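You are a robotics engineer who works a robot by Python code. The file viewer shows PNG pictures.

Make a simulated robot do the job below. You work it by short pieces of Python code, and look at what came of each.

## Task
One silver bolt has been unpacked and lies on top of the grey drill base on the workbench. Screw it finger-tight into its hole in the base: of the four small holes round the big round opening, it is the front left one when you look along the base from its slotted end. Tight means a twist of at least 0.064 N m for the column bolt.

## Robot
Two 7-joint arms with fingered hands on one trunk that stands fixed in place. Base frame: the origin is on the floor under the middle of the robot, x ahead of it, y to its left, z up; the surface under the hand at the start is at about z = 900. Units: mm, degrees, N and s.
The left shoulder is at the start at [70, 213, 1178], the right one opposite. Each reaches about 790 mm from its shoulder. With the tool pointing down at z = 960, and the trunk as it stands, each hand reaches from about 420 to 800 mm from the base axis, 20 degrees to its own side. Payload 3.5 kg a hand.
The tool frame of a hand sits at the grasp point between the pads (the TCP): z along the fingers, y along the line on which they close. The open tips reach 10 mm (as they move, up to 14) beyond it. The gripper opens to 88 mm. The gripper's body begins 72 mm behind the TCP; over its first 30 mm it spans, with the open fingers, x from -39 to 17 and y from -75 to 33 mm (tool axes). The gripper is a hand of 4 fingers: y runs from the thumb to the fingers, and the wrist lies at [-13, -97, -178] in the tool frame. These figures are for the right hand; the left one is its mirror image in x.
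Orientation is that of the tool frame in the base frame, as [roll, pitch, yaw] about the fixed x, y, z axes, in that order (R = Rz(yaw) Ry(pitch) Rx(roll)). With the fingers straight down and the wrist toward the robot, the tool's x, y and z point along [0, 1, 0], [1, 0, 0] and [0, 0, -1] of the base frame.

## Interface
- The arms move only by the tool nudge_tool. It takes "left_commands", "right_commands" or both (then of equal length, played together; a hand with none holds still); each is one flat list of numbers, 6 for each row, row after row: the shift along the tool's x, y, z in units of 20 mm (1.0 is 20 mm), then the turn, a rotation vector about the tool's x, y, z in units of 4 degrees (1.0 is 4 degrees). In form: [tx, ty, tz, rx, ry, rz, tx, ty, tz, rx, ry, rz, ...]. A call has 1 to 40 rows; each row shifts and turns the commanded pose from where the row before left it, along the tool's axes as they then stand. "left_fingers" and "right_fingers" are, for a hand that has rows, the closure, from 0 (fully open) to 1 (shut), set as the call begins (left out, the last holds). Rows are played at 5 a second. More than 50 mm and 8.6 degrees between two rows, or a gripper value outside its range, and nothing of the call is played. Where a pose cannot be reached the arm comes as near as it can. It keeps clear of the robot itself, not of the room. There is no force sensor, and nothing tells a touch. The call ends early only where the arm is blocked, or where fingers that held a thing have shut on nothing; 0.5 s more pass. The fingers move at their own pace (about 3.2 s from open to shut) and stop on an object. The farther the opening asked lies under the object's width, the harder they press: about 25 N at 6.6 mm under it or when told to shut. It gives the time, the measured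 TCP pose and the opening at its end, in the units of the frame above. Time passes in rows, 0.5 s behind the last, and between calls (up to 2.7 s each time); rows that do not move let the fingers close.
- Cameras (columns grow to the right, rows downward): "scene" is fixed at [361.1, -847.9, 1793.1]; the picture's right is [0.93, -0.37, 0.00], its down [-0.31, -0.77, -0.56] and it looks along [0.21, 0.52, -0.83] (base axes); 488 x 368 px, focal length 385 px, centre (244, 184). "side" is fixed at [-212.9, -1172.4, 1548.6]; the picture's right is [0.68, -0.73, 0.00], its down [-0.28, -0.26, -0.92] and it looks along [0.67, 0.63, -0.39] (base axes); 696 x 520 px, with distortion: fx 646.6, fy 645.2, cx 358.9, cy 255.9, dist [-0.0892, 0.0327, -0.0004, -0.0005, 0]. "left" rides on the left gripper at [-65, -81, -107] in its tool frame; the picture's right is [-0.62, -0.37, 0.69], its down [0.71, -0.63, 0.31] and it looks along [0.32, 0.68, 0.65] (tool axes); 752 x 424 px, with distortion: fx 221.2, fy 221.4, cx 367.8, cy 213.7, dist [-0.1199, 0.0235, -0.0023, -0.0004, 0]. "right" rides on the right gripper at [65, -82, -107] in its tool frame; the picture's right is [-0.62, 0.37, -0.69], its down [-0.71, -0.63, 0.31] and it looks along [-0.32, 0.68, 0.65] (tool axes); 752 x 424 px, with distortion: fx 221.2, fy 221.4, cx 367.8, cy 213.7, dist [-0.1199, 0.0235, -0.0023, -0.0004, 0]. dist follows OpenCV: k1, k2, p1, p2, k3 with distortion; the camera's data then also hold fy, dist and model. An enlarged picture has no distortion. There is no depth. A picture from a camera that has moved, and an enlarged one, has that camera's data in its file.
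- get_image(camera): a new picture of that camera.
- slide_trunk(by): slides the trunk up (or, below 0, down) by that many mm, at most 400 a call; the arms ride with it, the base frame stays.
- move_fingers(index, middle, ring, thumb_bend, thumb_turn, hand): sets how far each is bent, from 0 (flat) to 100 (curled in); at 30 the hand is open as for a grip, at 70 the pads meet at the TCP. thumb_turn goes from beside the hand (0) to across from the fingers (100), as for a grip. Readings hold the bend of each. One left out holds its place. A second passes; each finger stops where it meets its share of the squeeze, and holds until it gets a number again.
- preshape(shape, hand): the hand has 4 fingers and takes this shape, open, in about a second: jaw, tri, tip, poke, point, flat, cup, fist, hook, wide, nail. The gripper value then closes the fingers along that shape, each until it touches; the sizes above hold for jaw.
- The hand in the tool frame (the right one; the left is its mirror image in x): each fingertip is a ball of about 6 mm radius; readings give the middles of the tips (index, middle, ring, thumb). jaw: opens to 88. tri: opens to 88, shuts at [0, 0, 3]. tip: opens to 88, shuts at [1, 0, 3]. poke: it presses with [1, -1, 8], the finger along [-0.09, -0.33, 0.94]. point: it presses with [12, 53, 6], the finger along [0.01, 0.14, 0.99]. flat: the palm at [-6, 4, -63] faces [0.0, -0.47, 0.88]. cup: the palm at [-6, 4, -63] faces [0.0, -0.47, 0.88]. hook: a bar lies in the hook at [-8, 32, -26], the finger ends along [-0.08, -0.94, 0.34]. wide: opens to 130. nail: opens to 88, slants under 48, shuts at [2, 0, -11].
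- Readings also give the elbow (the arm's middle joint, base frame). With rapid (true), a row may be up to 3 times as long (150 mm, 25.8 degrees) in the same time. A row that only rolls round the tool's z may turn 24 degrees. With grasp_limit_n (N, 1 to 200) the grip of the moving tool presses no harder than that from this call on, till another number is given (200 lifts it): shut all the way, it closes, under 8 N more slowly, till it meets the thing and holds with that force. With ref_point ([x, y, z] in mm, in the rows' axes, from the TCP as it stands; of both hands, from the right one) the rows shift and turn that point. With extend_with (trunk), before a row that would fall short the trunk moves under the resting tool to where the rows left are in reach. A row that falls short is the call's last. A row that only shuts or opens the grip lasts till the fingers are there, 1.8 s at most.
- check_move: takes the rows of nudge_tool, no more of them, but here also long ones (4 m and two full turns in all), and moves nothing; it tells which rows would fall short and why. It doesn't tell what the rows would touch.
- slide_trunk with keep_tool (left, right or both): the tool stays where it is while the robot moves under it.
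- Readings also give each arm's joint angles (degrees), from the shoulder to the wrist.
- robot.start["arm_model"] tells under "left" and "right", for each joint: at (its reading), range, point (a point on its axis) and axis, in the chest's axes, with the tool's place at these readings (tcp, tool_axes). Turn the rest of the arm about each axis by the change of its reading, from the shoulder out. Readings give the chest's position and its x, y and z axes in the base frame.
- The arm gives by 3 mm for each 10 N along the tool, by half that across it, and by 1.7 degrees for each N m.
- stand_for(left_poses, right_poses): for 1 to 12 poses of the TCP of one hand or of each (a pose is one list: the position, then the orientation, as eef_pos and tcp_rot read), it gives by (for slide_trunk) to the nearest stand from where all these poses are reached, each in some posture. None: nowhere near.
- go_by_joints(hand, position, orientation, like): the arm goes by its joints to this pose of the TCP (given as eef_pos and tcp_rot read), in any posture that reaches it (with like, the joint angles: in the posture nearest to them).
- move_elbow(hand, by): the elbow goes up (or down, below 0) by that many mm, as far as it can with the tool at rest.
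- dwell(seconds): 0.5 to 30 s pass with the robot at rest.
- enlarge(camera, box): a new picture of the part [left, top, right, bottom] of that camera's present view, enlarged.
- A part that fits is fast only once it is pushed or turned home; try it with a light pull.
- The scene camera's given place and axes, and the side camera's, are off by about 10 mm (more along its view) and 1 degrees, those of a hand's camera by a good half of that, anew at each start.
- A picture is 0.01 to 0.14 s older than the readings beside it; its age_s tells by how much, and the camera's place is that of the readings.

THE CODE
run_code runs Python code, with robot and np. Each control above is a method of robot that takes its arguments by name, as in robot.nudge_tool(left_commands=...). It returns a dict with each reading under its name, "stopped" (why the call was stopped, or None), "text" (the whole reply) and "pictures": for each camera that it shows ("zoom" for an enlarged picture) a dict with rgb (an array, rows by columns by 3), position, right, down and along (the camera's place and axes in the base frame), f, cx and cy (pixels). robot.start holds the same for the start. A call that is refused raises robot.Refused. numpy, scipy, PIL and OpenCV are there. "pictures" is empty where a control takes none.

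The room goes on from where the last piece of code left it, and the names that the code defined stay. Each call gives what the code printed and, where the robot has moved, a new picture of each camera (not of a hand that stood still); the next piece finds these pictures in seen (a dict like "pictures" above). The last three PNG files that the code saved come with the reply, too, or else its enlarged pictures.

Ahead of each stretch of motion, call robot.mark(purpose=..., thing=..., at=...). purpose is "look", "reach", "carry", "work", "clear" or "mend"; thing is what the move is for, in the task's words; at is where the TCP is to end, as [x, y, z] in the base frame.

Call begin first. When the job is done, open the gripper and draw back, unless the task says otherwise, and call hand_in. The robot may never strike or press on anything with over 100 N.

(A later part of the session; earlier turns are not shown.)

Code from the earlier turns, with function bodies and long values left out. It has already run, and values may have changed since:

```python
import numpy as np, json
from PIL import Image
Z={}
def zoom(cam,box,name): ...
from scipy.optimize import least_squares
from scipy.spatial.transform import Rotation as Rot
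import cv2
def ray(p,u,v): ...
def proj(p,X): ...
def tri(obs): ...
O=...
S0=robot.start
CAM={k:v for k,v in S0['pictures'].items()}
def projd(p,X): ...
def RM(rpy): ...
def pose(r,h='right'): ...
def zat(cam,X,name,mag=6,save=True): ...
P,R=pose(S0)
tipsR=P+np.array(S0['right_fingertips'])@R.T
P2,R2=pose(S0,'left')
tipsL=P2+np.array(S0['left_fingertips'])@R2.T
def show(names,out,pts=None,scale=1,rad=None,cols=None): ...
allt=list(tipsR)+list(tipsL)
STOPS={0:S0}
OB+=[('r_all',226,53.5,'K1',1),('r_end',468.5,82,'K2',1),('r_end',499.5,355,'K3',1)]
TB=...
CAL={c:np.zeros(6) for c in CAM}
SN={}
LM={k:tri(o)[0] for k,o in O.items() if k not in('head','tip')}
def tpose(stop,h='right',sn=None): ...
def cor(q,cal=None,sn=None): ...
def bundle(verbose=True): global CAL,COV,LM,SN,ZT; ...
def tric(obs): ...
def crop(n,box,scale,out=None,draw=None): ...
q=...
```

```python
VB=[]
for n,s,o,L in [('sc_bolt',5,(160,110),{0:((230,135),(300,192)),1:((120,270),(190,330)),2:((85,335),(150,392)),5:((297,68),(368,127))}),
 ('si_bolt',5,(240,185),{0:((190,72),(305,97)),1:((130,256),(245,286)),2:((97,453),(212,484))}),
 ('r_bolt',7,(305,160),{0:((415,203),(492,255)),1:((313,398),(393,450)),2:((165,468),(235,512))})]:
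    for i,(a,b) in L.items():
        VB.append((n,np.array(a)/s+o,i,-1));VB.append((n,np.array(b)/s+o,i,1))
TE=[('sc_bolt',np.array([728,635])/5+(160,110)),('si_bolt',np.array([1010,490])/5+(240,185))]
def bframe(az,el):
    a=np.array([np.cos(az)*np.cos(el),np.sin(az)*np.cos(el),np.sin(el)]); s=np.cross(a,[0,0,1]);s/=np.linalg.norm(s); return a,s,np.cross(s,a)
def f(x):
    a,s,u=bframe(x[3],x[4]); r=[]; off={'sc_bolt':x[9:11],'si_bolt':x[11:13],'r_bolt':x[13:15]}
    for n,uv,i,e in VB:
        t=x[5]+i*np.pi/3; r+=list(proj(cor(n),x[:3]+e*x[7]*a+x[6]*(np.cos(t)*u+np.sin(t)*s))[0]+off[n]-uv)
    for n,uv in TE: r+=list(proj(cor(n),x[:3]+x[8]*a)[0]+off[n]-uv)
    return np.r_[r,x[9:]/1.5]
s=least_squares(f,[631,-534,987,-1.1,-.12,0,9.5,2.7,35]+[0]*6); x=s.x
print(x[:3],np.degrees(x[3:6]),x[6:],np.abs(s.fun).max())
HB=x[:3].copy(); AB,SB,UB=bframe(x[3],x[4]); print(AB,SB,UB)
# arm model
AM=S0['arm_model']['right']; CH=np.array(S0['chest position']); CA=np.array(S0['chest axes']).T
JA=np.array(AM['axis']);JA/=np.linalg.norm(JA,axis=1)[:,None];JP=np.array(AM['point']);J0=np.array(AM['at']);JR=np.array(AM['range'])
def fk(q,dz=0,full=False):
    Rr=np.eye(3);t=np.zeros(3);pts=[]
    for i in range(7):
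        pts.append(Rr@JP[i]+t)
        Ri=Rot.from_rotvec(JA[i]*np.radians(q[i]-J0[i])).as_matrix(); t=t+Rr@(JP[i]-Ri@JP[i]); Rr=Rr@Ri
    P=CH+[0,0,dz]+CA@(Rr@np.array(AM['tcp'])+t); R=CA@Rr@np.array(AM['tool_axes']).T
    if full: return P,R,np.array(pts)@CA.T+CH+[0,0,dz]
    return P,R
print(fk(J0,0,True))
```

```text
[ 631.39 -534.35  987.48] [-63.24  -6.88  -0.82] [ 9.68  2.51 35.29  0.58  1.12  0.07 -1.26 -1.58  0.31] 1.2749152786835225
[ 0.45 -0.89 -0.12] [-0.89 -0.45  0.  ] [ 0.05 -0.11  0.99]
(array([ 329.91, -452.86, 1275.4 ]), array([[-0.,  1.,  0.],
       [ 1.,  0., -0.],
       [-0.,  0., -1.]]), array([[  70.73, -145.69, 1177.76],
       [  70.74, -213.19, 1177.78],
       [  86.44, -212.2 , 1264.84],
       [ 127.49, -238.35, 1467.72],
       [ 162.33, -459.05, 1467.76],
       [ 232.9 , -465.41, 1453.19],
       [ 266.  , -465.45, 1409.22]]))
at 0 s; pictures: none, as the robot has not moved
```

```python
def Rz(d): return Rot.from_euler('z',d,degrees=True).as_matrix()
def Ry(d): return Rot.from_euler('y',d,degrees=True).as_matrix()
def Rx(d): return Rot.from_euler('x',d,degrees=True).as_matrix()
RD=np.array([[0,1,0],[1,0,0],[0,0,-1.]])
def ik(P,R,q0,dz=0,w=0.02):
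    def f(q):
        p,r=fk(q,dz); return np.r_[p-P,np.degrees(Rot.from_matrix(r@R.T).as_rotvec())*4,w*(q-q0)]
    s=least_squares(f,np.clip(q0,JR[:,0]+2.1,JR[:,1]-2.1),bounds=(JR[:,0]+2,JR[:,1]-2),max_nfev=60)
    return s.x,np.linalg.norm(s.fun[:6])
def rows_to(P0,R0,way,ms=45,md=8):
    # way: list of (P,R); straight segments, returns rows
    rows=[]
    for P1,R1 in way:
        rv=Rot.from_matrix(R0.T@R1).as_rotvec(); n=max(1,int(np.ceil(max(np.linalg.norm(P1-P0)/ms,np.degrees(np.linalg.norm(rv))/md)-1e-9)))
        Rk=R0
        for k in range(n):
            rows.append(np.r_[Rk.T@(P1-P0)/n/20,np.degrees(rv)/n/4]); Rk=Rk@Rot.from_rotvec(rv/n).as_matrix()
        P0,R0=np.array(P1,float),R1
    return np.array(rows)
C=LM['C']
for al in (30,40):
    RG=Rz(26.8)@RD@Ry(-al); print(al,RG.T,'bolt in tool',RG.T@AB,'cam',HB+RG@[65,-82,-107])
    print(ik(HB,RG,J0))
for dz in (0,90,-100):
  print('dz',dz)
  for sg in(1,-1):
    q=J0
    for y in range(0,sg*200,sg*20):
        q,e=ik(C+[0,0,20],Rz(y)@RD,q,dz); print(y,q.round(),round(e,1),fk(q,dz,True)[2][3].round())
        if e>5: break
```

```text
30 [[-0.39  0.77 -0.5 ]
 [ 0.89  0.45  0.  ]
 [ 0.23 -0.45 -0.87]] bolt in tool [-0.8 -0.   0.6] cam [ 508.7  -473.32 1047.65]
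(array([110.46,  18.24, -53.78,  54.92, -49.37,   4.36, -28.05]), np.float64(0.01275089049613184))
40 [[-0.35  0.68 -0.64]
 [ 0.89  0.45  0.  ]
 [ 0.29 -0.57 -0.77]] bolt in tool [-0.68 -0.    0.73] cam [ 504.74 -465.49 1027.67]
(array([110.07,   9.93, -56.89,  67.63, -42.8 ,  16.93, -33.03]), np.float64(0.011554856870956445))
dz 0
0 [132.   3. -58. 109. -58.   6. -19.] 0.0 [ 300. -254. 1362.]
20 [130.  11. -59. 100. -68.  -4. -35.] 0.0 [ 298. -295. 1350.]
40 [127.  18. -57.  86. -78. -14. -45.] 0.0 [ 297. -330. 1330.]
60 [126.  27. -48.  71. -82. -30. -51.] 0.0 [ 287. -368. 1310.]
80 [123.  39. -27.  55. -82. -56. -54.] 0.0 [ 271. -409. 1275.]
100 [118.  47.   1.  51. -65. -87. -73.] 0.0 [ 262. -428. 1248.]
120 [ 113.   45.   13.   45.  -55. -103.  -92.] 0.0 [ 277. -419. 1233.]
140 [ 109.   41.   14.   41.  -53. -113. -109.] 0.0 [ 294. -402. 1227.]
160 [ 112.   34.    3.   43.  -54. -113. -129.] 0.0 [ 309. -378. 1242.]
180 [ 112.   29.   -6.   44.  -65. -113. -137.] 0.0 [ 320. -357. 1248.]
0 [132.   3. -58. 109. -58.   6. -19.] 0.0 [ 300. -254. 1362.]
-20 [131.  -6. -56. 115. -46.  11.   3.] 0.0 [ 303. -205. 1362.]
-40 [130. -15. -54. 117. -33.   8.  30.] 0.0 [ 305. -158. 1351.]
-60 [129. -21. -51. 115. -22.  -3.  54.] 0.0 [ 304. -128. 1340.]
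-80 [129. -21. -45. 109. -12. -19.  73.] 0.0 [ 303. -126. 1340.]
-100 [127. -19. -42. 101.  -7. -36.  89.] 0.0 [ 311. -136. 1334.]
-120 [126. -14. -38.  92.  -3. -53. 103.] 0.0 [ 320. -161. 1329.]
-140 [124.  -6. -34.  81.   3. -69. 116.] 0.0 [ 329. -197. 1322.]
-160 [122.   2. -28.  71.   9. -82. 128.] 0.0 [ 335. -236. 1310.]
-180 [119.   9. -22.  62.  17. -93. 139.] 0.0 [ 336. -272. 1295.]
dz 90
0 [120.   8. -51. 107. -55.  17. -22.] 0.0 [ 331. -279. 1395.]
20 [117.  15. -52.  97. -67.   7. -39.] 0.0 [ 327. -313. 1379.]
40 [113.  21. -52.  83. -76.  -4. -49.] 0.0 [ 323. -341. 1358.]
60 [110.  28. -47.  67. -82. -18. -55.] 0.0 [ 313. -370. 1336.]
80 [106.  38. -28.  50. -82. -44. -60.] 0.0 [ 293. -406. 1307.]
100 [102.  45.   1.  44. -67. -77. -79.] 0.0 [ 280. -422. 1284.]
120 [ 98.  43.  13.  38. -57. -94. -99.] 0.0 [ 291. -411. 1269.]
140 [  94.   39.   14.   33.  -55. -105. -114.] 0.0 [ 306. -393. 1258.]
160 [  93.   34.   11.   29.  -60. -112. -125.] 0.0 [ 318. -375. 1251.]
180 [  93.   30.    4.   29.  -72. -113. -131.] 0.0 [ 328. -360. 1254.]
0 [120.   8. -51. 107. -55.  17. -22.] 0.0 [ 331. -279. 1395.]
-20 [121.   0. -47. 113. -39.  23.   3.] 0.0 [ 334. -235. 1403.]
-40 [121.  -8. -43. 115. -22.  19.  32.] 0.0 [ 335. -189. 1400.]
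-60 [120. -14. -39. 112. -10.   7.  58.] 0.0 [ 334. -159. 1393.]
-80 [119. -16. -36. 107.  -3. -10.  77.] 0.0 [ 335. -151. 1387.]
-100 [118. -13. -33.  98.   2. -28.  92.] 0.0 [ 339. -161. 1382.]
-120 [116.  -8. -30.  89.   6. -45. 105.] 0.0 [ 346. -185. 1375.]
-140 [114.  -2. -26.  78.  10. -61. 117.] 0.0 [ 351. -217. 1364.]
-160 [111.   6. -21.  67.  15. -75. 128.] 0.0 [ 353. -253. 1348.]
-180 [108.  13. -15.  57.  21. -86. 139.] 0.0 [ 351. -287. 1330.]
dz -100
0 [143.  -1. -64. 105. -62.  -9. -12.] 0.0 [ 260. -232. 1306.]
20 [142.   8. -63.  95. -71. -16. -26.] 0.0 [ 258. -279. 1298.]
40 [140.  17. -59.  81. -81. -26. -33.] 0.0 [ 258. -324. 1279.]
60 [141.  30. -43.  66. -82. -47. -39.] 0.0 [ 242. -379. 1254.]
80 [138.  45. -11.  57. -70. -80. -50.] 0.0 [ 228. -427. 1211.]
100 [ 131.   49.   11.   51.  -53. -102.  -71.] 0.0 [ 239. -433. 1184.]
120 [ 126.   45.   15.   47.  -41. -113.  -96.] 0.0 [ 260. -417. 1181.]
140 [ 129.   33.   -2.   49.  -21. -113. -140.] 0.1 [ 280. -375. 1212.]
160 [ 129.   24.  -13.   50.  -20. -113. -164.] 0.0 [ 296. -340. 1223.]
180 [ 129.   19.  -20.   53.  -36. -111. -170.] 0.0 [ 302. -318. 1230.]
0 [143.  -1. -64. 105. -62.  -9. -12.] 0.0 [ 260. -232. 1306.]
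-20 [142. -11. -64. 111. -51.  -5.   7.] 0.0 [ 263. -183. 1301.]
-40 [140. -19. -63. 113. -41.  -8.  29.] 0.0 [ 267. -140. 1288.]
-60 [143. -21. -51. 111. -22. -19.  47.] 0.0 [ 254. -129. 1295.]
-80 [143. -21. -45. 106. -11. -32.  64.] 0.0 [ 259. -127. 1290.]
-100 [139. -19. -43.  98.  -5. -48.  80.] 0.0 [ 273. -135. 1280.]
-120 [136. -15. -40.  88.   2. -64.  93.] 0.0 [ 289. -157. 1271.]
-140 [132.  -9. -38.  78.   9. -80. 105.] 0.0 [ 305. -186. 1258.]
-160 [128.  -2. -35.  67.  16. -94. 115.] 0.0 [ 318. -219. 1241.]
-180 [ 124.    4.  -33.   56.   23. -107.  125.] 0.0 [ 327. -251. 1222.]
at 0 s; pictures: none, as the robot has not moved
```

```python
def rows_of(P0,R0,poses):
    rows=[]
    for P1,R1 in poses:
        rows.append(np.r_[R0.T@(P1-P0)/20,np.degrees(Rot.from_matrix(R0.T@R1).as_rotvec())/4]); P0,R0=P1,R1
    return np.array(rows)
def ease(n,a=0.25):
    t=(np.arange(n)+.5)/n; v=np.minimum(1,np.minimum(t,1-t)/a); return np.cumsum(v)/v.sum()
def slerp(R0,R1,s): return R0@Rot.from_rotvec(s*Rot.from_matrix(R0.T@R1).as_rotvec()).as_matrix()
def line(P0,R0,P1,R1,n): return [(P0+s*(P1-P0),slerp(R0,R1,s)) for s in ease(n)]
LAST=S0; CMD=list(pose(S0)); LOG=[]
def rep(r):
    global LAST
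    LAST=r; STOPS[len(STOPS)]={k:v for k,v in r.items() if k!='pictures'}
    for k,v in r['pictures'].items(): CAM[k]=v
    print('stop',len(STOPS)-1,'t',r['time'],r['stopped'],r['right_eef_pos'],r['right_tcp_rot'],'w',r['right_gripper_width'],r['right_bend'],'\n tips',r['right_fingertips'],'\n q',r['right_joint angles'],'chest',r['chest position'])
def play(poses,**kw):
    rows=rows_of(CMD[0],CMD[1],poses)
    r=robot.nudge_tool(right_commands=[float(v) for v in rows.ravel()],**kw); CMD[:]=poses[-1]; rep(r)
    P,R=pose(r); print(' meas-cmd',P-CMD[0],np.degrees(Rot.from_matrix(R@CMD[1].T).as_rotvec()))
    return r
def chk(poses):
    r=robot.check_move(right_commands=[float(v) for v in rows_of(CMD[0],CMD[1],poses).ravel()]); print(r['text']); return r
RG=Rz(26.8)@RD@Ry(-42)
PG=HB-RG@[1,0,5.5]; PP=PG+[0,0,22]-RG[:,2]*12
path=line(CMD[0],CMD[1],PP,RG,14)
chk(path+[(PG,RG)])
robot.mark(purpose='reach',thing='silver bolt',at=[float(v) for v in PG])
r=robot.preshape(shape='tip',hand='right'); rep(r)
r=play(path,right_fingers=0.64); print(r['text'])
```

```text
every row is in reach
right fingertips at the last pose, as now bent (base frame): [[671.0, -506.0, 989.0], [677.0, -516.0, 997.0], [681.0, -523.0, 1009.0], [584.0, -554.0, 993.0]]
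stop 1 t 0.9 None [332.2, -453.5, 1274.7] [-179.9, -0.1, 90.0] w 88.2 [31.0, 90.0, 93.0, 33.0, 97.0] 
 tips [[0.7, 49.8, 2.5], [-7.2, -2.2, -35.2], [-20.8, -5.8, -43.3], [0.8, -49.7, 0.7]] 
 q [169.8, -0.7, -81.1, 96.5, -76.1, -41.6, -7.6] chest [3.2, -1.8, 1177.6]
stop 2 t 4.9 None [623.9, -523.7, 1024.6] [179.9, 42.0, 116.9] w 33.2 [56.0, 93.0, 95.0, 55.0, 100.0] 
 tips [[-0.2, 20.3, 3.4], [-7.0, -3.0, -38.2], [-20.8, -6.1, -46.1], [0.3, -21.4, 2.8]] 
 q [117.4, 6.2, -56.6, 76.3, -42.9, 16.4, -38.4] chest [3.9, -1.3, 1177.0]
 meas-cmd [-2.55  0.86  1.44] [ 0.03 -0.07  0.17]
time: 4.9
left_eef_pos: [520.3, -4.9, 1186.5]
left_tcp_rot: [-179.8, -0.1, 90.0]
left_gripper_width: 87.4
left_shape: jaw
left_bend: [30.0, 30.0, 30.0, 30.0, 97.0]
left_fingertips: [[-4.2, 49.1, 2.2], [9.0, 50.1, 2.8], [22.8, 49.8, -0.1], [-0.2, -49.7, 1.9]]
left_joint angles: [146.5, 2.0, 62.6, 85.9, 64.7, -21.2, -6.1]
left_elbow: [243.6, 197.7, 1419.2]
right_eef_pos: [623.9, -523.7, 1024.6]
right_tcp_rot: [179.9, 42.0, 116.9]
right_gripper_width: 33.2
right_shape: tip
right_bend: [56.0, 93.0, 95.0, 55.0, 100.0]
right_fingertips: [[-0.2, 20.3, 3.4], [-7.0, -3.0, -38.2], [-20.8, -6.1, -46.1], [0.3, -21.4, 2.8]]
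right_joint angles: [117.4, 6.2, -56.6, 76.3, -42.9, 16.4, -38.4]
right_elbow: [335.5, -270.2, 1301.0]
right joints allow a turn about the tool's z of: [130.0, -40.0]
trunk travel left (down, up): [-741.0, 99.0]
chest position: [3.9, -1.3, 1177.0]
chest axes: [[1.0, 0.0, -0.0034], [0.0, 1.0, 0.0013], [0.0034, -0.0013, 1.0]]
at 5 s; pictures: scene, right, side
```

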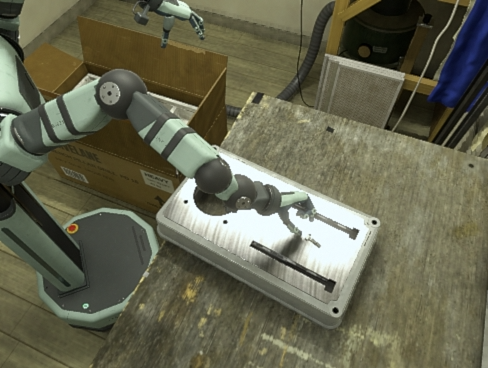

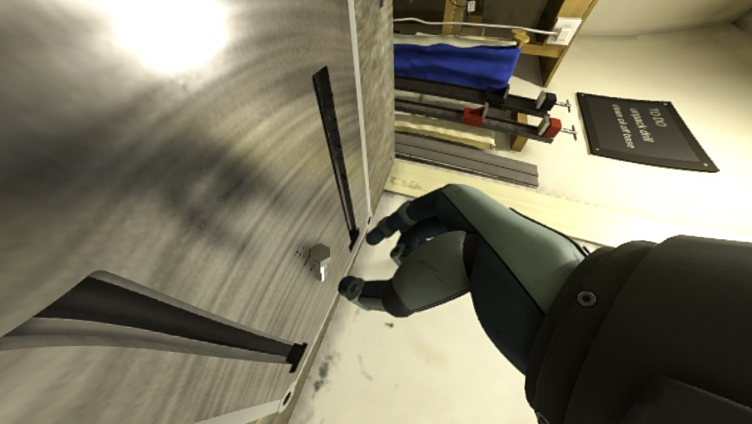

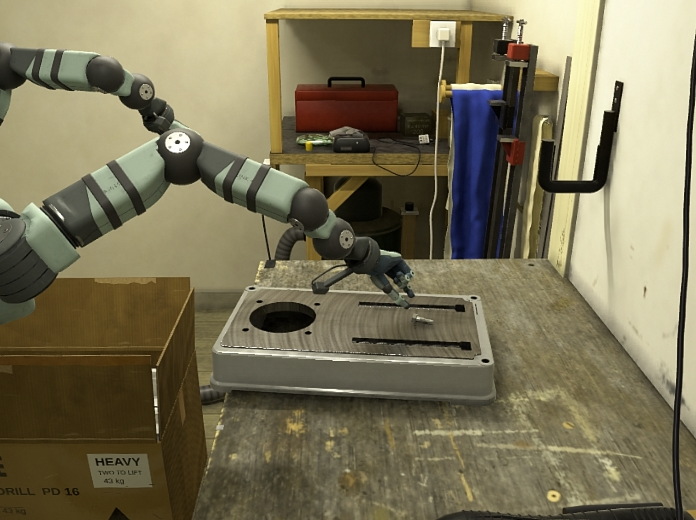

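```python
def zz(cam,X,name,mag=6):
    q=zat(cam,X,name,mag,False); q['stop']=len(STOPS)-1; return q
def tips(r=None):
    r=r or LAST; P,R=pose(r); return P+np.array(r['right_fingertips'])@R.T
def circ(c,a,r,n=24):
    a=np.array(a,float); s=np.cross(a,[0.3,0.5,0.8]);s/=np.linalg.norm(s);u=np.cross(a,s);t=np.linspace(0,2*np.pi,n+1)[:,None]
    return c+r*(np.cos(t)*s+np.sin(t)*u)
def boltw(h,a): return [circ(h-3.5*a,a,8.5),circ(h+3.5*a,a,8.5),circ(h+35.3*a,a,4.8),np.array([h,h+35.3*a])]
def view(names,out,balls=(),polys=(),cols=None,H=520):
    ims=[]
    for n in names:
        q=cor(n); sc=H/q['rgb'].shape[0] if H else 1
        sc={'scene':1.5,'side':1,'right':1,'left':1}[q['cam']]
        im=cv2.resize(q['rgb'],None,fx=sc,fy=sc,interpolation=cv2.INTER_CUBIC)
        for X in balls:
            u,v=proj(q,X)[0]*sc; cv2.circle(im,(int(u*16),int(v*16)),int(16*sc*6*q['f']/((X-q['position'])@q['along'])),(255,0,0),1,cv2.LINE_AA,4)
        for p in polys: cv2.polylines(im,[np.round(proj(q,p)*sc*16).astype(np.int32)],False,(255,0,255),1,cv2.LINE_AA,4)
        ims.append(im)
    cols=cols or len(ims);H=max(i.shape[0] for i in ims); W=max(i.shape[1] for i in ims)
    ims=[np.pad(i,((0,H-i.shape[0]),(0,W-i.shape[1]),(0,0))) for i in ims]
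    while len(ims)%cols: ims.append(np.zeros_like(ims[0]))
    Image.fromarray(np.vstack([np.hstack(ims[i:i+cols]) for i in range(0,len(ims),cols)])).save(out+'.png')
g=robot.get_image(camera='right'); print(g['text'],g['pictures']['right']['position'],CAM['right']['position'])
T=tips(); M=(HB+T[[0,3]].mean(0))/2
zz('scene',M,'sc_2',7);zz('side',M,'si_2',8);zz('right',M,'r_2',4)
for n,o in zip(['sc_2','si_2','r_2'],'abc'): view([n],o,T[[0,3]],boltw(HB,AB))
```

```text
taken [ 497.7 -453.6 1059.4] [ 250.9 -389.  1379.4]
at 5 s; pictures: a.png, b.png, c.png
```

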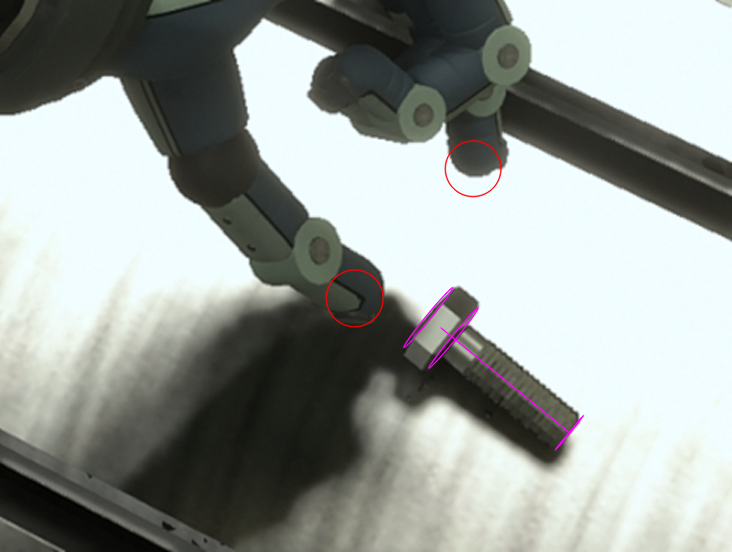

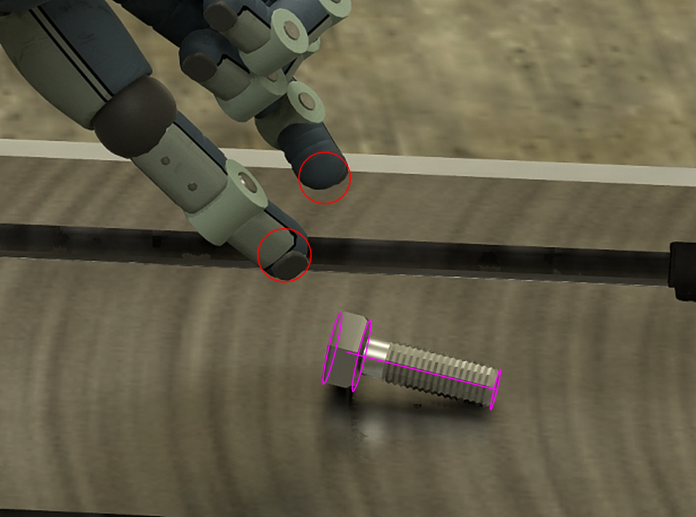

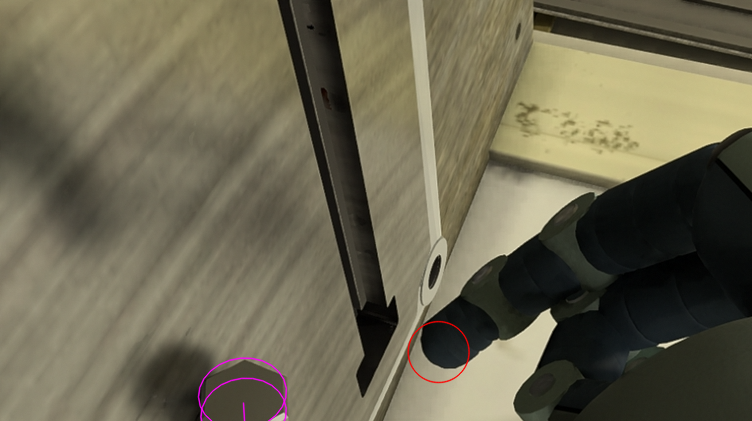

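```python
p0=S0['pictures']['right']; P_,R_=pose(S0)
CT=R_.T@(p0['position']-P_); CR=R_.T@np.stack([p0['right'],p0['down'],p0['along']],1)
def now():
    p=robot.get_image(camera='right')['pictures']['right']; CAM['right']=p
    R=Rot.from_matrix(np.stack([p['right'],p['down'],p['along']],1)@np.linalg.inv(CR)).as_matrix(); return p['position']-R@CT,R
P,R=now(); print(CT,P,Rot.from_matrix(R).as_euler('xyz',degrees=True),CMD[0])
zz('right',M,'r_2',4)
view(['r_2'],'a',T[[0,3]],boltw(HB,AB))
crop('sc_2',[190,60,360,230],5,'b');crop('si_2',[210,100,400,300],4,'c');
```

```text
[  64.9   -81.78 -104.66] [ 624.42 -521.88 1025.73] [179.6   42.12 116.71] [ 626.45 -524.56 1023.16]
at 5 s; pictures: a.png, b.png, c.png
```

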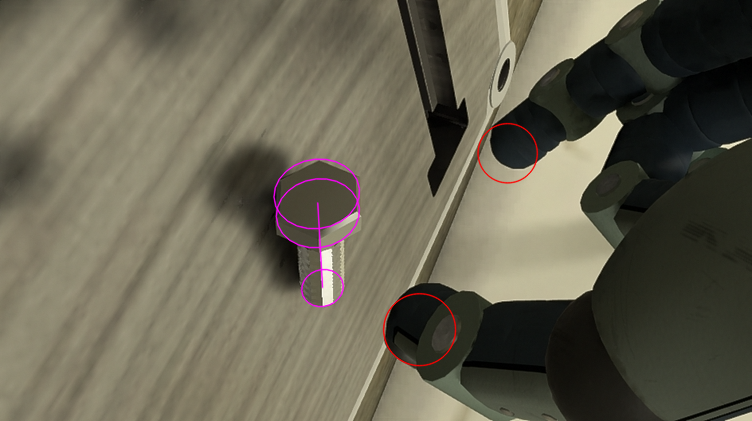

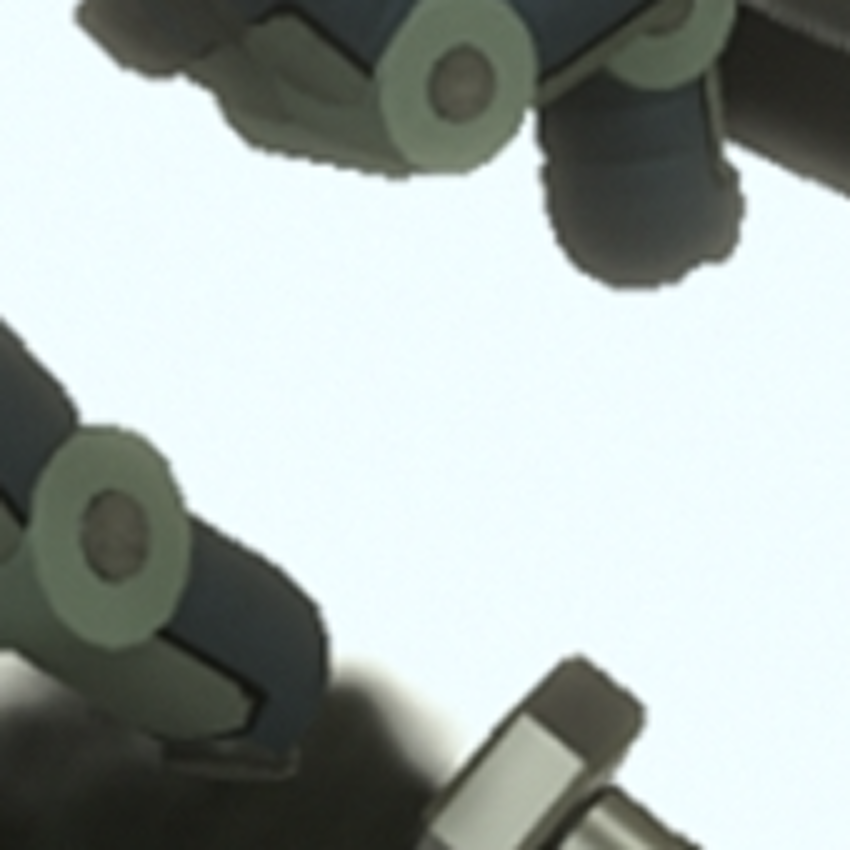

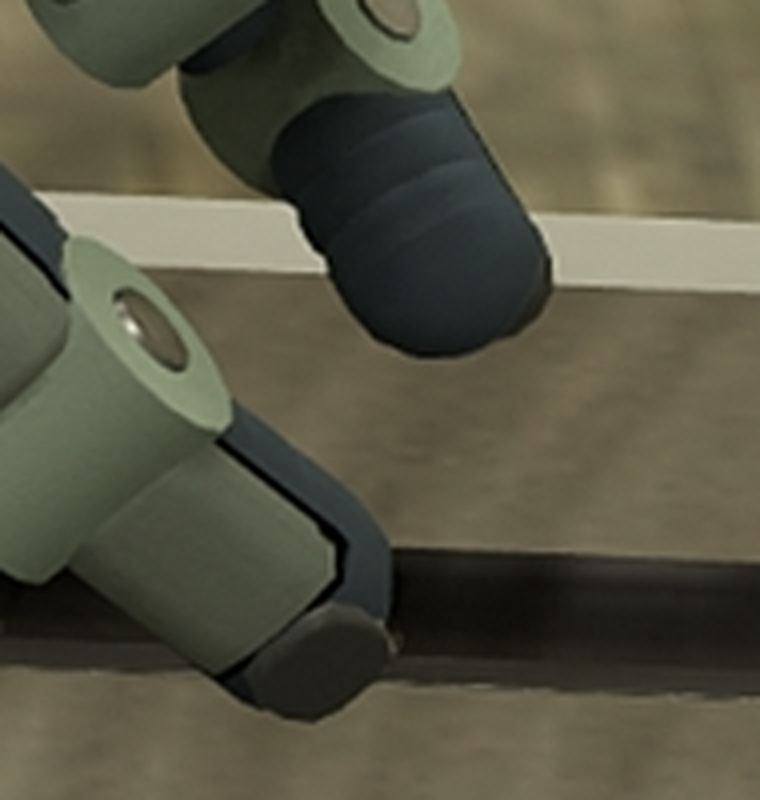

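```python
P,R=pose(LAST); print('CT now',R.T@(CAM['right']['position']-P))
I2,e=tric([('sc_2',317.4,99),('si_2',318,163.5),('r_2',520,141)]);print(I2,e,R.T@(I2-P),RG.T@(I2-CMD[0]))
T2,e=tric([('sc_2',236.4,192),('si_2',280.7,248.7),('r_2',424,321)]);print(T2,e,R.T@(T2-P),RG.T@(T2-CMD[0]))
print(np.linalg.norm(I2-T2), RG.T@(HB-(I2+T2)/2), HB-(I2+T2)/2)
print(fk(LAST['right_joint angles'])[0])
zz('side',CAM['right']['position']+[20,-20,-20],'si_cam',4); view(['si_cam'],'a')
```

```text
CT now [  65.6   -80.64 -106.04]
[ 644.86 -513.71 1024.22] [0.4, 0.3, 0.5] [-0.17 23.21  0.71] [ 0.32 21.33 -1.72]
[ 606.34 -533.28 1022.91] [0.2, 0.1, 0.3] [  0.68 -20.     1.62] [  1.12 -21.88  -0.67]
43.229532337289136 [15.01  0.28 35.05] [  5.79 -10.85 -36.08]
[ 621.56 -521.29 1026.89]
at 5 s; pictures: a.png
```

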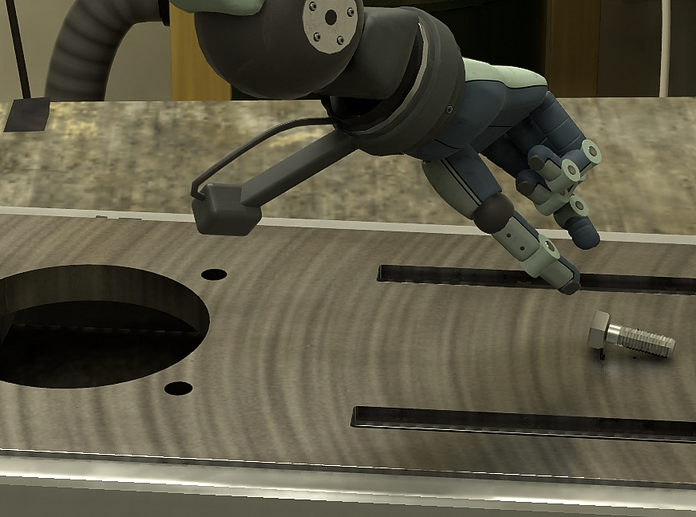

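```python
PG=CMD[0]+(HB-(I2+T2)/2)
robot.mark(purpose='reach',thing='silver bolt',at=[float(v) for v in PG])
r=play(line(CMD[0],CMD[1],PG,RG,5),right_fingers=0.71)
def look(X,tag,mags=(8,9,5),balls=(),polys=()):
    now(); zz('scene',X,'sc_'+tag,mags[0]);zz('side',X,'si_'+tag,mags[1]);zz('right',X,'r_'+tag,mags[2])
    for n,o in zip(['sc_','si_','r_'],'abc'): view([n+tag],o,balls,polys)
look(HB+5*AB,'3',balls=[HB+RG[:,1]*18.6,HB-RG[:,1]*18.6])
```

```text
stop 3 t 6.2 None [631.8, -534.3, 987.9] [179.9, 42.0, 116.9] w 24.1 [58.0, 93.0, 95.0, 59.0, 100.0] 
 tips [[-0.4, 19.3, 4.1], [-5.7, -3.2, -39.7], [-20.8, -6.1, -46.1], [0.0, -18.7, 3.5]] 
 q [112.4, 9.5, -54.1, 71.6, -40.3, 18.1, -37.6] chest [4.1, -1.5, 1177.0]
 meas-cmd [-0.44  1.12  0.83] [ 0.03 -0.07  0.17]
at 6 s; pictures: scene, right, side, a.png, b.png, c.png
```

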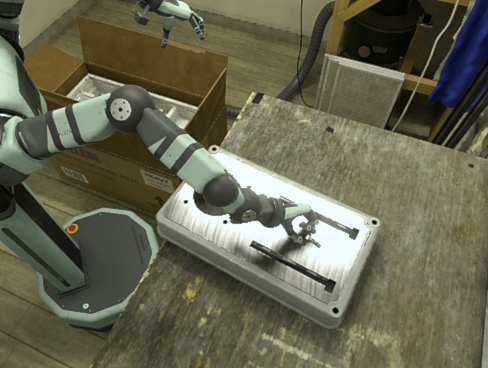

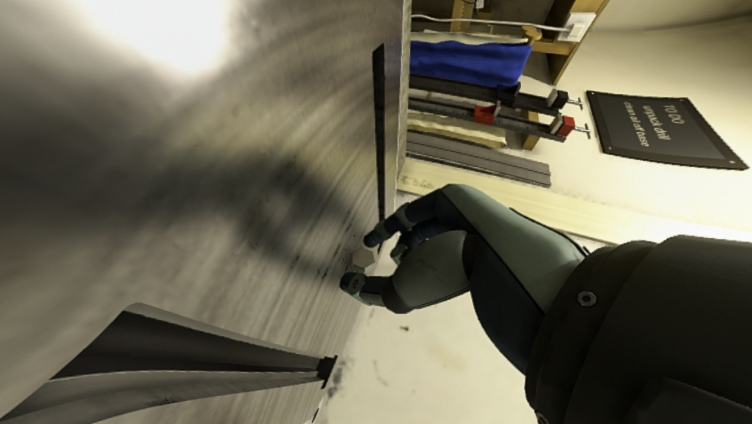

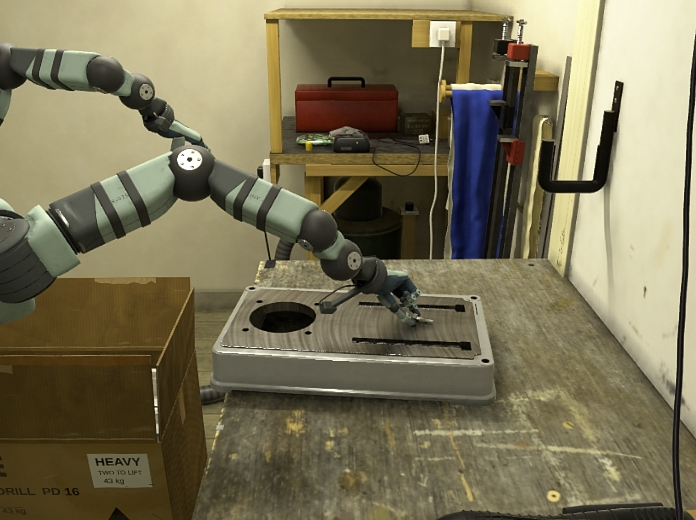

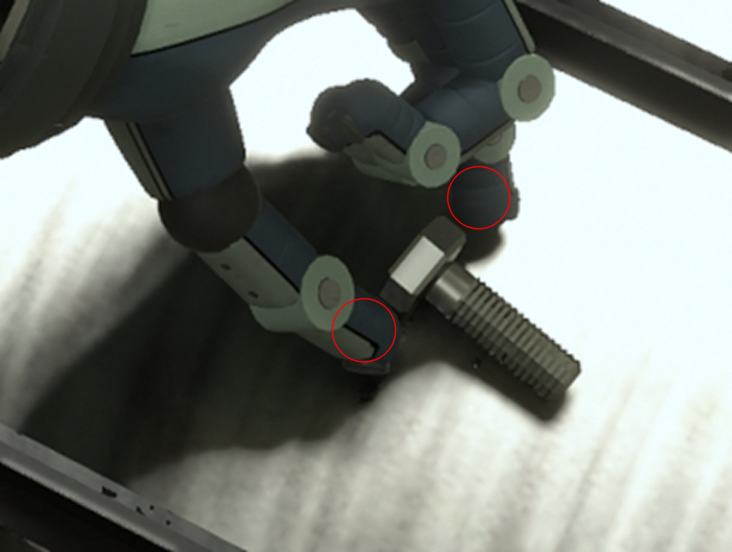

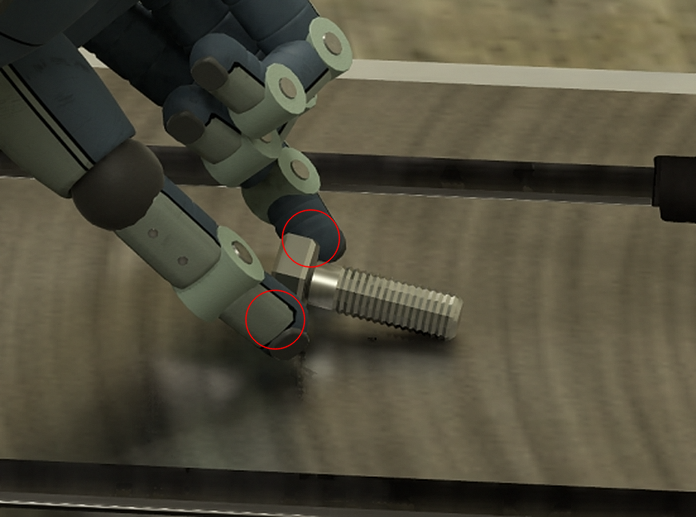

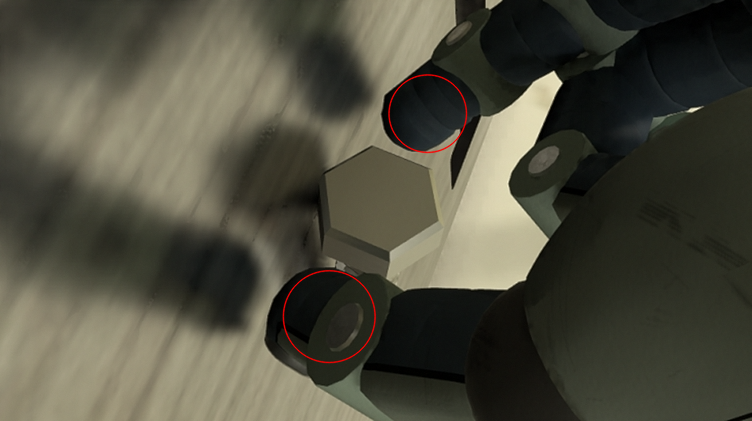

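```python
PG=CMD[0]-RG[:,2]*1.5
robot.mark(purpose='reach',thing='silver bolt',at=[float(v) for v in PG])
r=play([(PG,RG)]*4,right_fingers=1.0,grasp_limit_n=7)
look(HB+5*AB,'4',balls=[HB+RG[:,1]*14.5,HB-RG[:,1]*14.5])
```

```text
stop 4 t 7.5 None [628.7, -534.2, 989.1] [179.9, 42.0, 116.9] w 17.5 [64.0, 96.0, 98.0, 62.0, 100.0] 
 tips [[-0.6, 12.1, 3.5], [-8.0, -2.9, -43.9], [-20.6, -6.1, -49.0], [0.3, -14.4, 2.2]] 
 q [112.7, 9.3, -54.2, 72.0, -40.4, 18.1, -37.7] chest [4.1, -1.5, 1177.0]
 meas-cmd [-3.09  0.32  0.91] [ 0.03 -0.07  0.17]
at 7 s; pictures: scene, right, side, a.png, b.png, c.png
```

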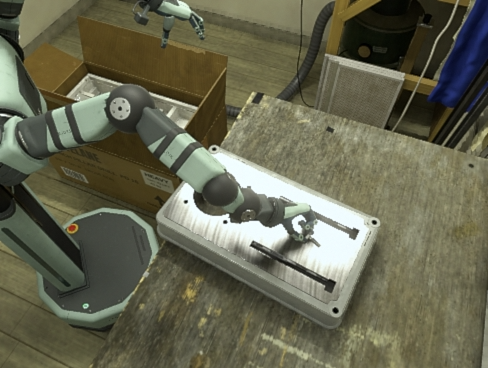

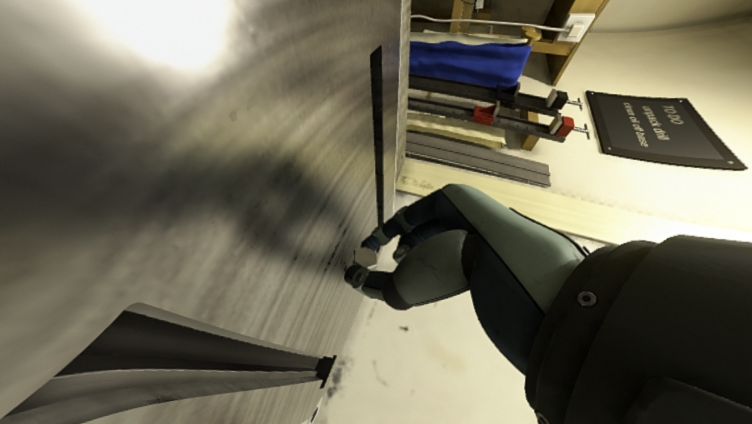

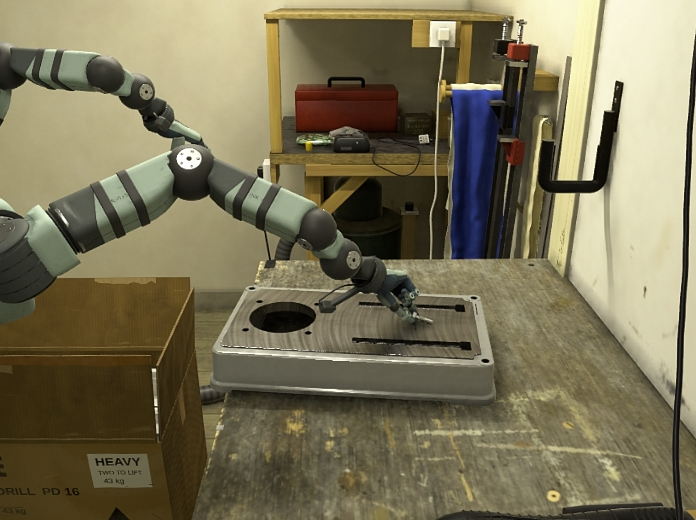

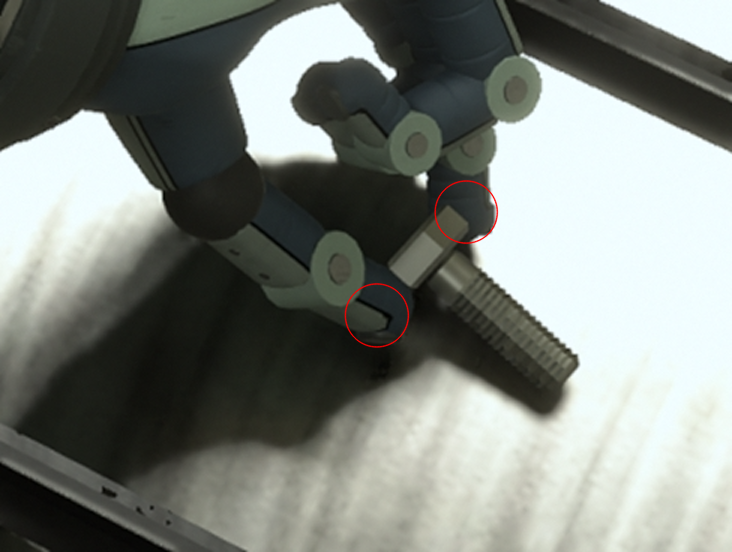

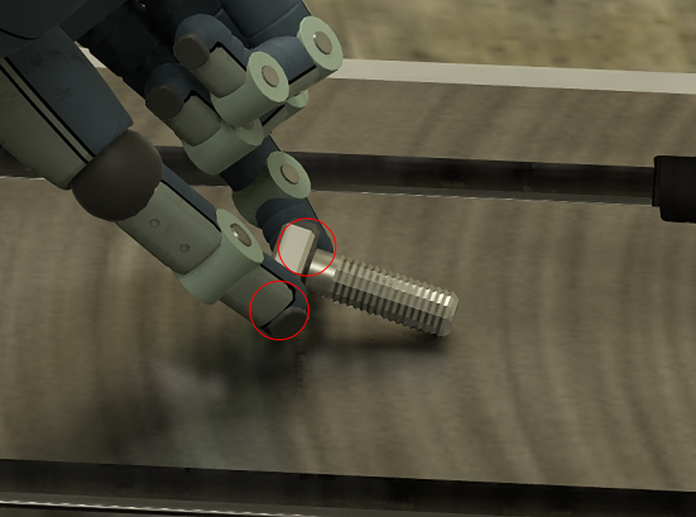

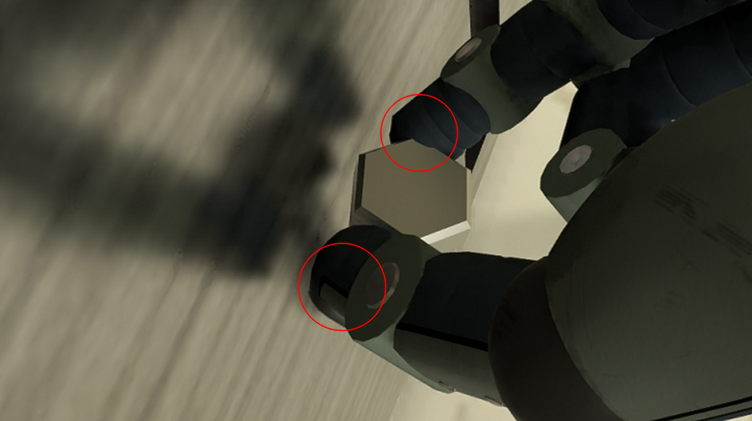

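```python
robot.mark(purpose='carry',thing='silver bolt',at=[float(C[0]),float(C[1]),float(C[2]+48)])
r=play([(PG+[0,0,h],RG) for h in (4,12,20,26)],grasp_limit_n=10)
look(HB+5*AB+[0,0,28],'5')
q=np.array(LAST['right_joint angles'])
for y in range(40,-200,-20):
    q,e=ik(C+[0,0,35],Rz(y)@RD@Ry(39),q); pts=fk(q,0,True)[2]; print(y,q.round(),round(e,1),pts[3].round(),pts[4].round(),pts[5].round())
```

```text
stop 5 t 8.8 None [629.3, -533.3, 1016.2] [179.9, 42.0, 116.9] w 14.0 [64.0, 100.0, 100.0, 64.0, 100.0] 
 tips [[-0.6, 12.1, 3.5], [-7.2, -2.2, -49.6], [-20.5, -4.5, -55.3], [0.4, -12.9, 3.1]] 
 q [115.7, 8.7, -55.8, 72.4, -42.1, 15.7, -37.8] chest [4.0, -1.5, 1177.0]
 meas-cmd [-2.49  1.22  2.01] [ 0.03 -0.07  0.17]
40 [119.  59.  17.  54. -27. -84. -39.] 0.1 [ 222. -463. 1230.] [ 402. -569. 1151.] [ 474. -577. 1144.]
20 [143.  61.  -7.  75. -21. -61. -35.] 0.0 [ 176. -474. 1271.] [ 352. -562. 1165.] [ 420. -569. 1144.]
0 [162.  59. -26.  92. -19. -38. -29.] 0.0 [ 139. -473. 1304.] [ 307. -541. 1175.] [ 373. -544. 1144.]
-20 [168.  51. -37. 107. -22. -14. -17.] 0.0 [ 129. -453. 1342.] [ 276. -508. 1183.] [ 337. -503. 1144.]
-40 [168.  43. -38. 120. -18.   9.  -2.] 0.0 [ 135. -428. 1372.] [ 265. -462. 1194.] [ 317. -453. 1144.]
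-60 [164.  35. -29. 128.  -3.  29.  24.] 0.0 [ 162. -392. 1396.] [ 281. -404. 1207.] [ 316. -399. 1144.]
-80 [152.  18. -16. 131.  22.  32.  71.] 0.0 [ 225. -310. 1412.] [ 321. -323. 1211.] [ 333. -348. 1144.]
-100 [144.   4.  -8. 127.  39.  16. 105.] 0.0 [ 265. -239. 1400.] [ 357. -257. 1197.] [ 367. -305. 1144.]
-120 [139.  -1.  -3. 117.  48.  -6. 120.] 0.0 [ 287. -209. 1381.] [ 396. -221. 1186.] [ 413. -277. 1144.]
-140 [132.  -3.  -2. 102.  55. -28. 126.] 0.0 [ 309. -197. 1354.] [ 444. -205. 1176.] [ 466. -266. 1144.]
-160 [123.  -6.  -7.  84.  62. -50. 126.] 0.0 [ 334. -187. 1312.] [ 497. -207. 1160.] [ 519. -274. 1144.]
-180 [109. -11. -27.  65.  57. -80. 130.] 0.0 [ 355. -172. 1251.] [ 538. -234. 1138.] [ 567. -300. 1144.]
at 9 s; pictures: scene, right, side, a.png, b.png, c.png
```

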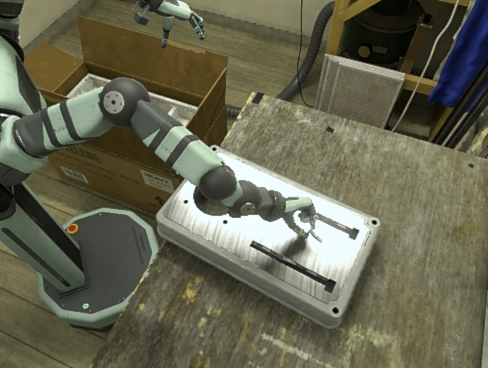

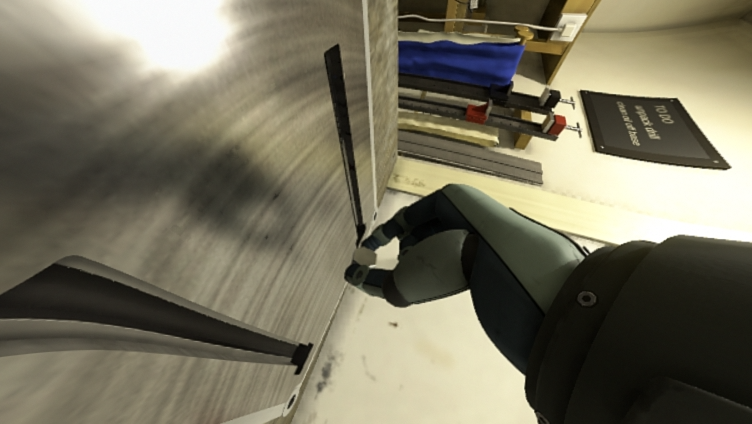

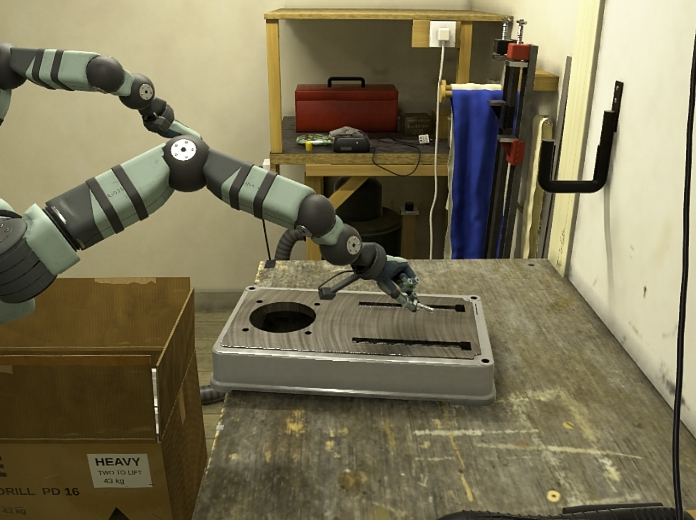

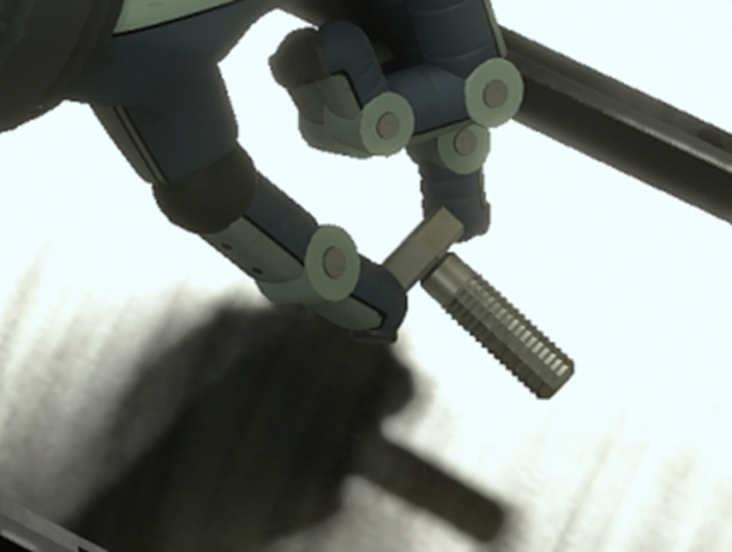

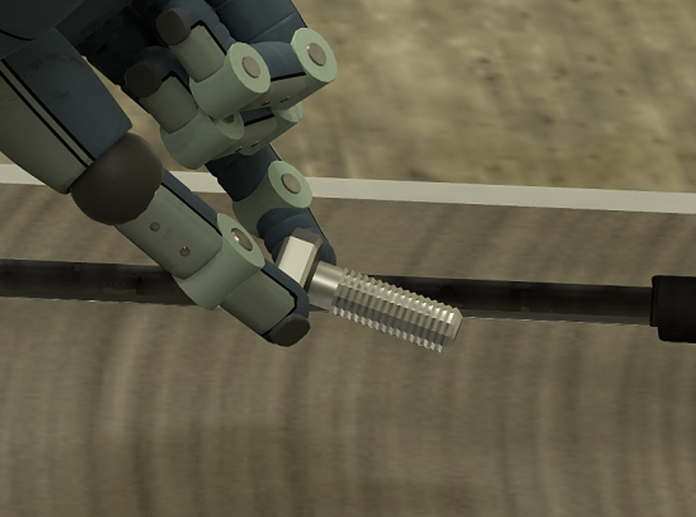

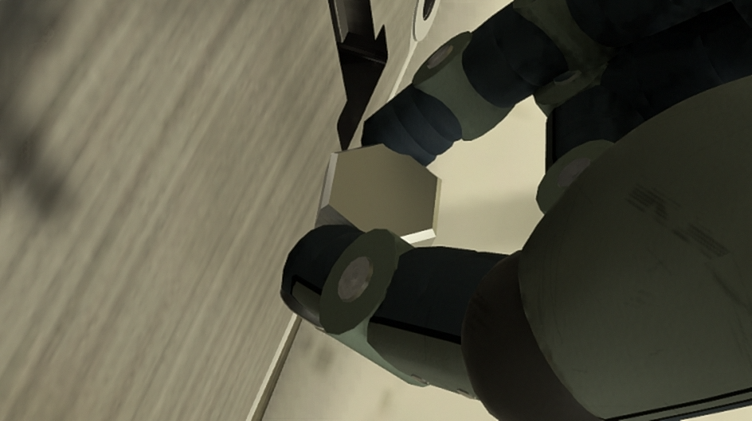

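```python
Tp,e=tric([('sc_5',562/1.5,383/1.5),('si_5',454,334)]);print(Tp,e)
Sh,e=tric([('sc_5',437/1.5,268/1.5),('si_5',314,283)]);print(Sh,e)
a5=(Tp-Sh)/np.linalg.norm(Tp-Sh); print(np.linalg.norm(Tp-Sh),a5)
AT=CMD[1].T@a5; TT=CMD[1].T@(Tp-CMD[0]); HT=TT-35.3*AT; print('in tool: axis',AT,'tip',TT,'head',HT,np.degrees(np.arccos(AT[2])))
def upright(R,at):
    a=R@at; v=np.cross(a,[0,0,-1.]); ang=np.arctan2(np.linalg.norm(v),-a[2]); return Rot.from_rotvec(v/np.linalg.norm(v)*ang).as_matrix()@R
th=np.degrees(np.arctan2(-AT[0],AT[2]))
for yaw in (20,0,-20,-40):
    RI=upright(Rz(yaw)@RD@Ry(th),AT); PI=C+[0,0,12]-RI@TT
    print('yaw',yaw,PI,np.degrees(Rot.from_matrix(RI@RG.T).magnitude()))
    pth=line(CMD[0],CMD[1],PI,RI,18)
    turn=[(C+[0,0,-6]-Rz(-d)@RI@TT,Rz(-d)@RI) for d in range(0,170,8)]
    chk(pth+turn)
view(['sc_5','si_5'],'a',polys=boltw(Tp-35.3*a5,a5));view(['r_5'],'b',polys=boltw(Tp-35.3*a5,a5))
```

```text
[ 646.94 -564.24 1007.44] [0.3, 0.3]
[ 634.09 -537.46 1014.38] [0.0, 0.0]
30.507475926352527 [ 0.42 -0.88 -0.23]
in tool: axis [-0.57 -0.02  0.82] tip [-20.28   0.12  27.34] head [-0.12  0.82 -1.63] 34.85709473792535
yaw 20 [ 468.68 -421.1  1024.85] 77.03494989190003
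every row is in reach
right fingertips at the last pose, as now bent (base frame): [[461.0, -430.0, 1005.0], [455.0, -392.0, 1044.0], [449.0, -378.0, 1041.0], [482.0, -416.0, 1006.0]]
yaw 0 [ 468.98 -420.76 1024.85] 80.44748841045536
every row is in reach
right fingertips at the last pose, as now bent (base frame): [[458.0, -427.0, 1005.0], [465.0, -389.0, 1044.0], [464.0, -374.0, 1040.0], [483.0, -421.0, 1006.0]]
yaw -20 [ 469.38 -420.55 1024.85] 87.65312526851407
every row is in reach
right fingertips at the last pose, as now bent (base frame): [[457.0, -423.0, 1005.0], [477.0, -390.0, 1044.0], [481.0, -375.0, 1040.0], [482.0, -426.0, 1006.0]]
yaw -40 [ 469.83 -420.49 1024.85] 97.7917502206679
every row is in reach
right fingertips at the last pose, as now bent (base frame): [[457.0, -419.0, 1005.0], [487.0, -395.0, 1044.0], [496.0, -382.0, 1040.0], [480.0, -430.0, 1005.0]]
at 9 s; pictures: scene, side, a.png, b.png
```

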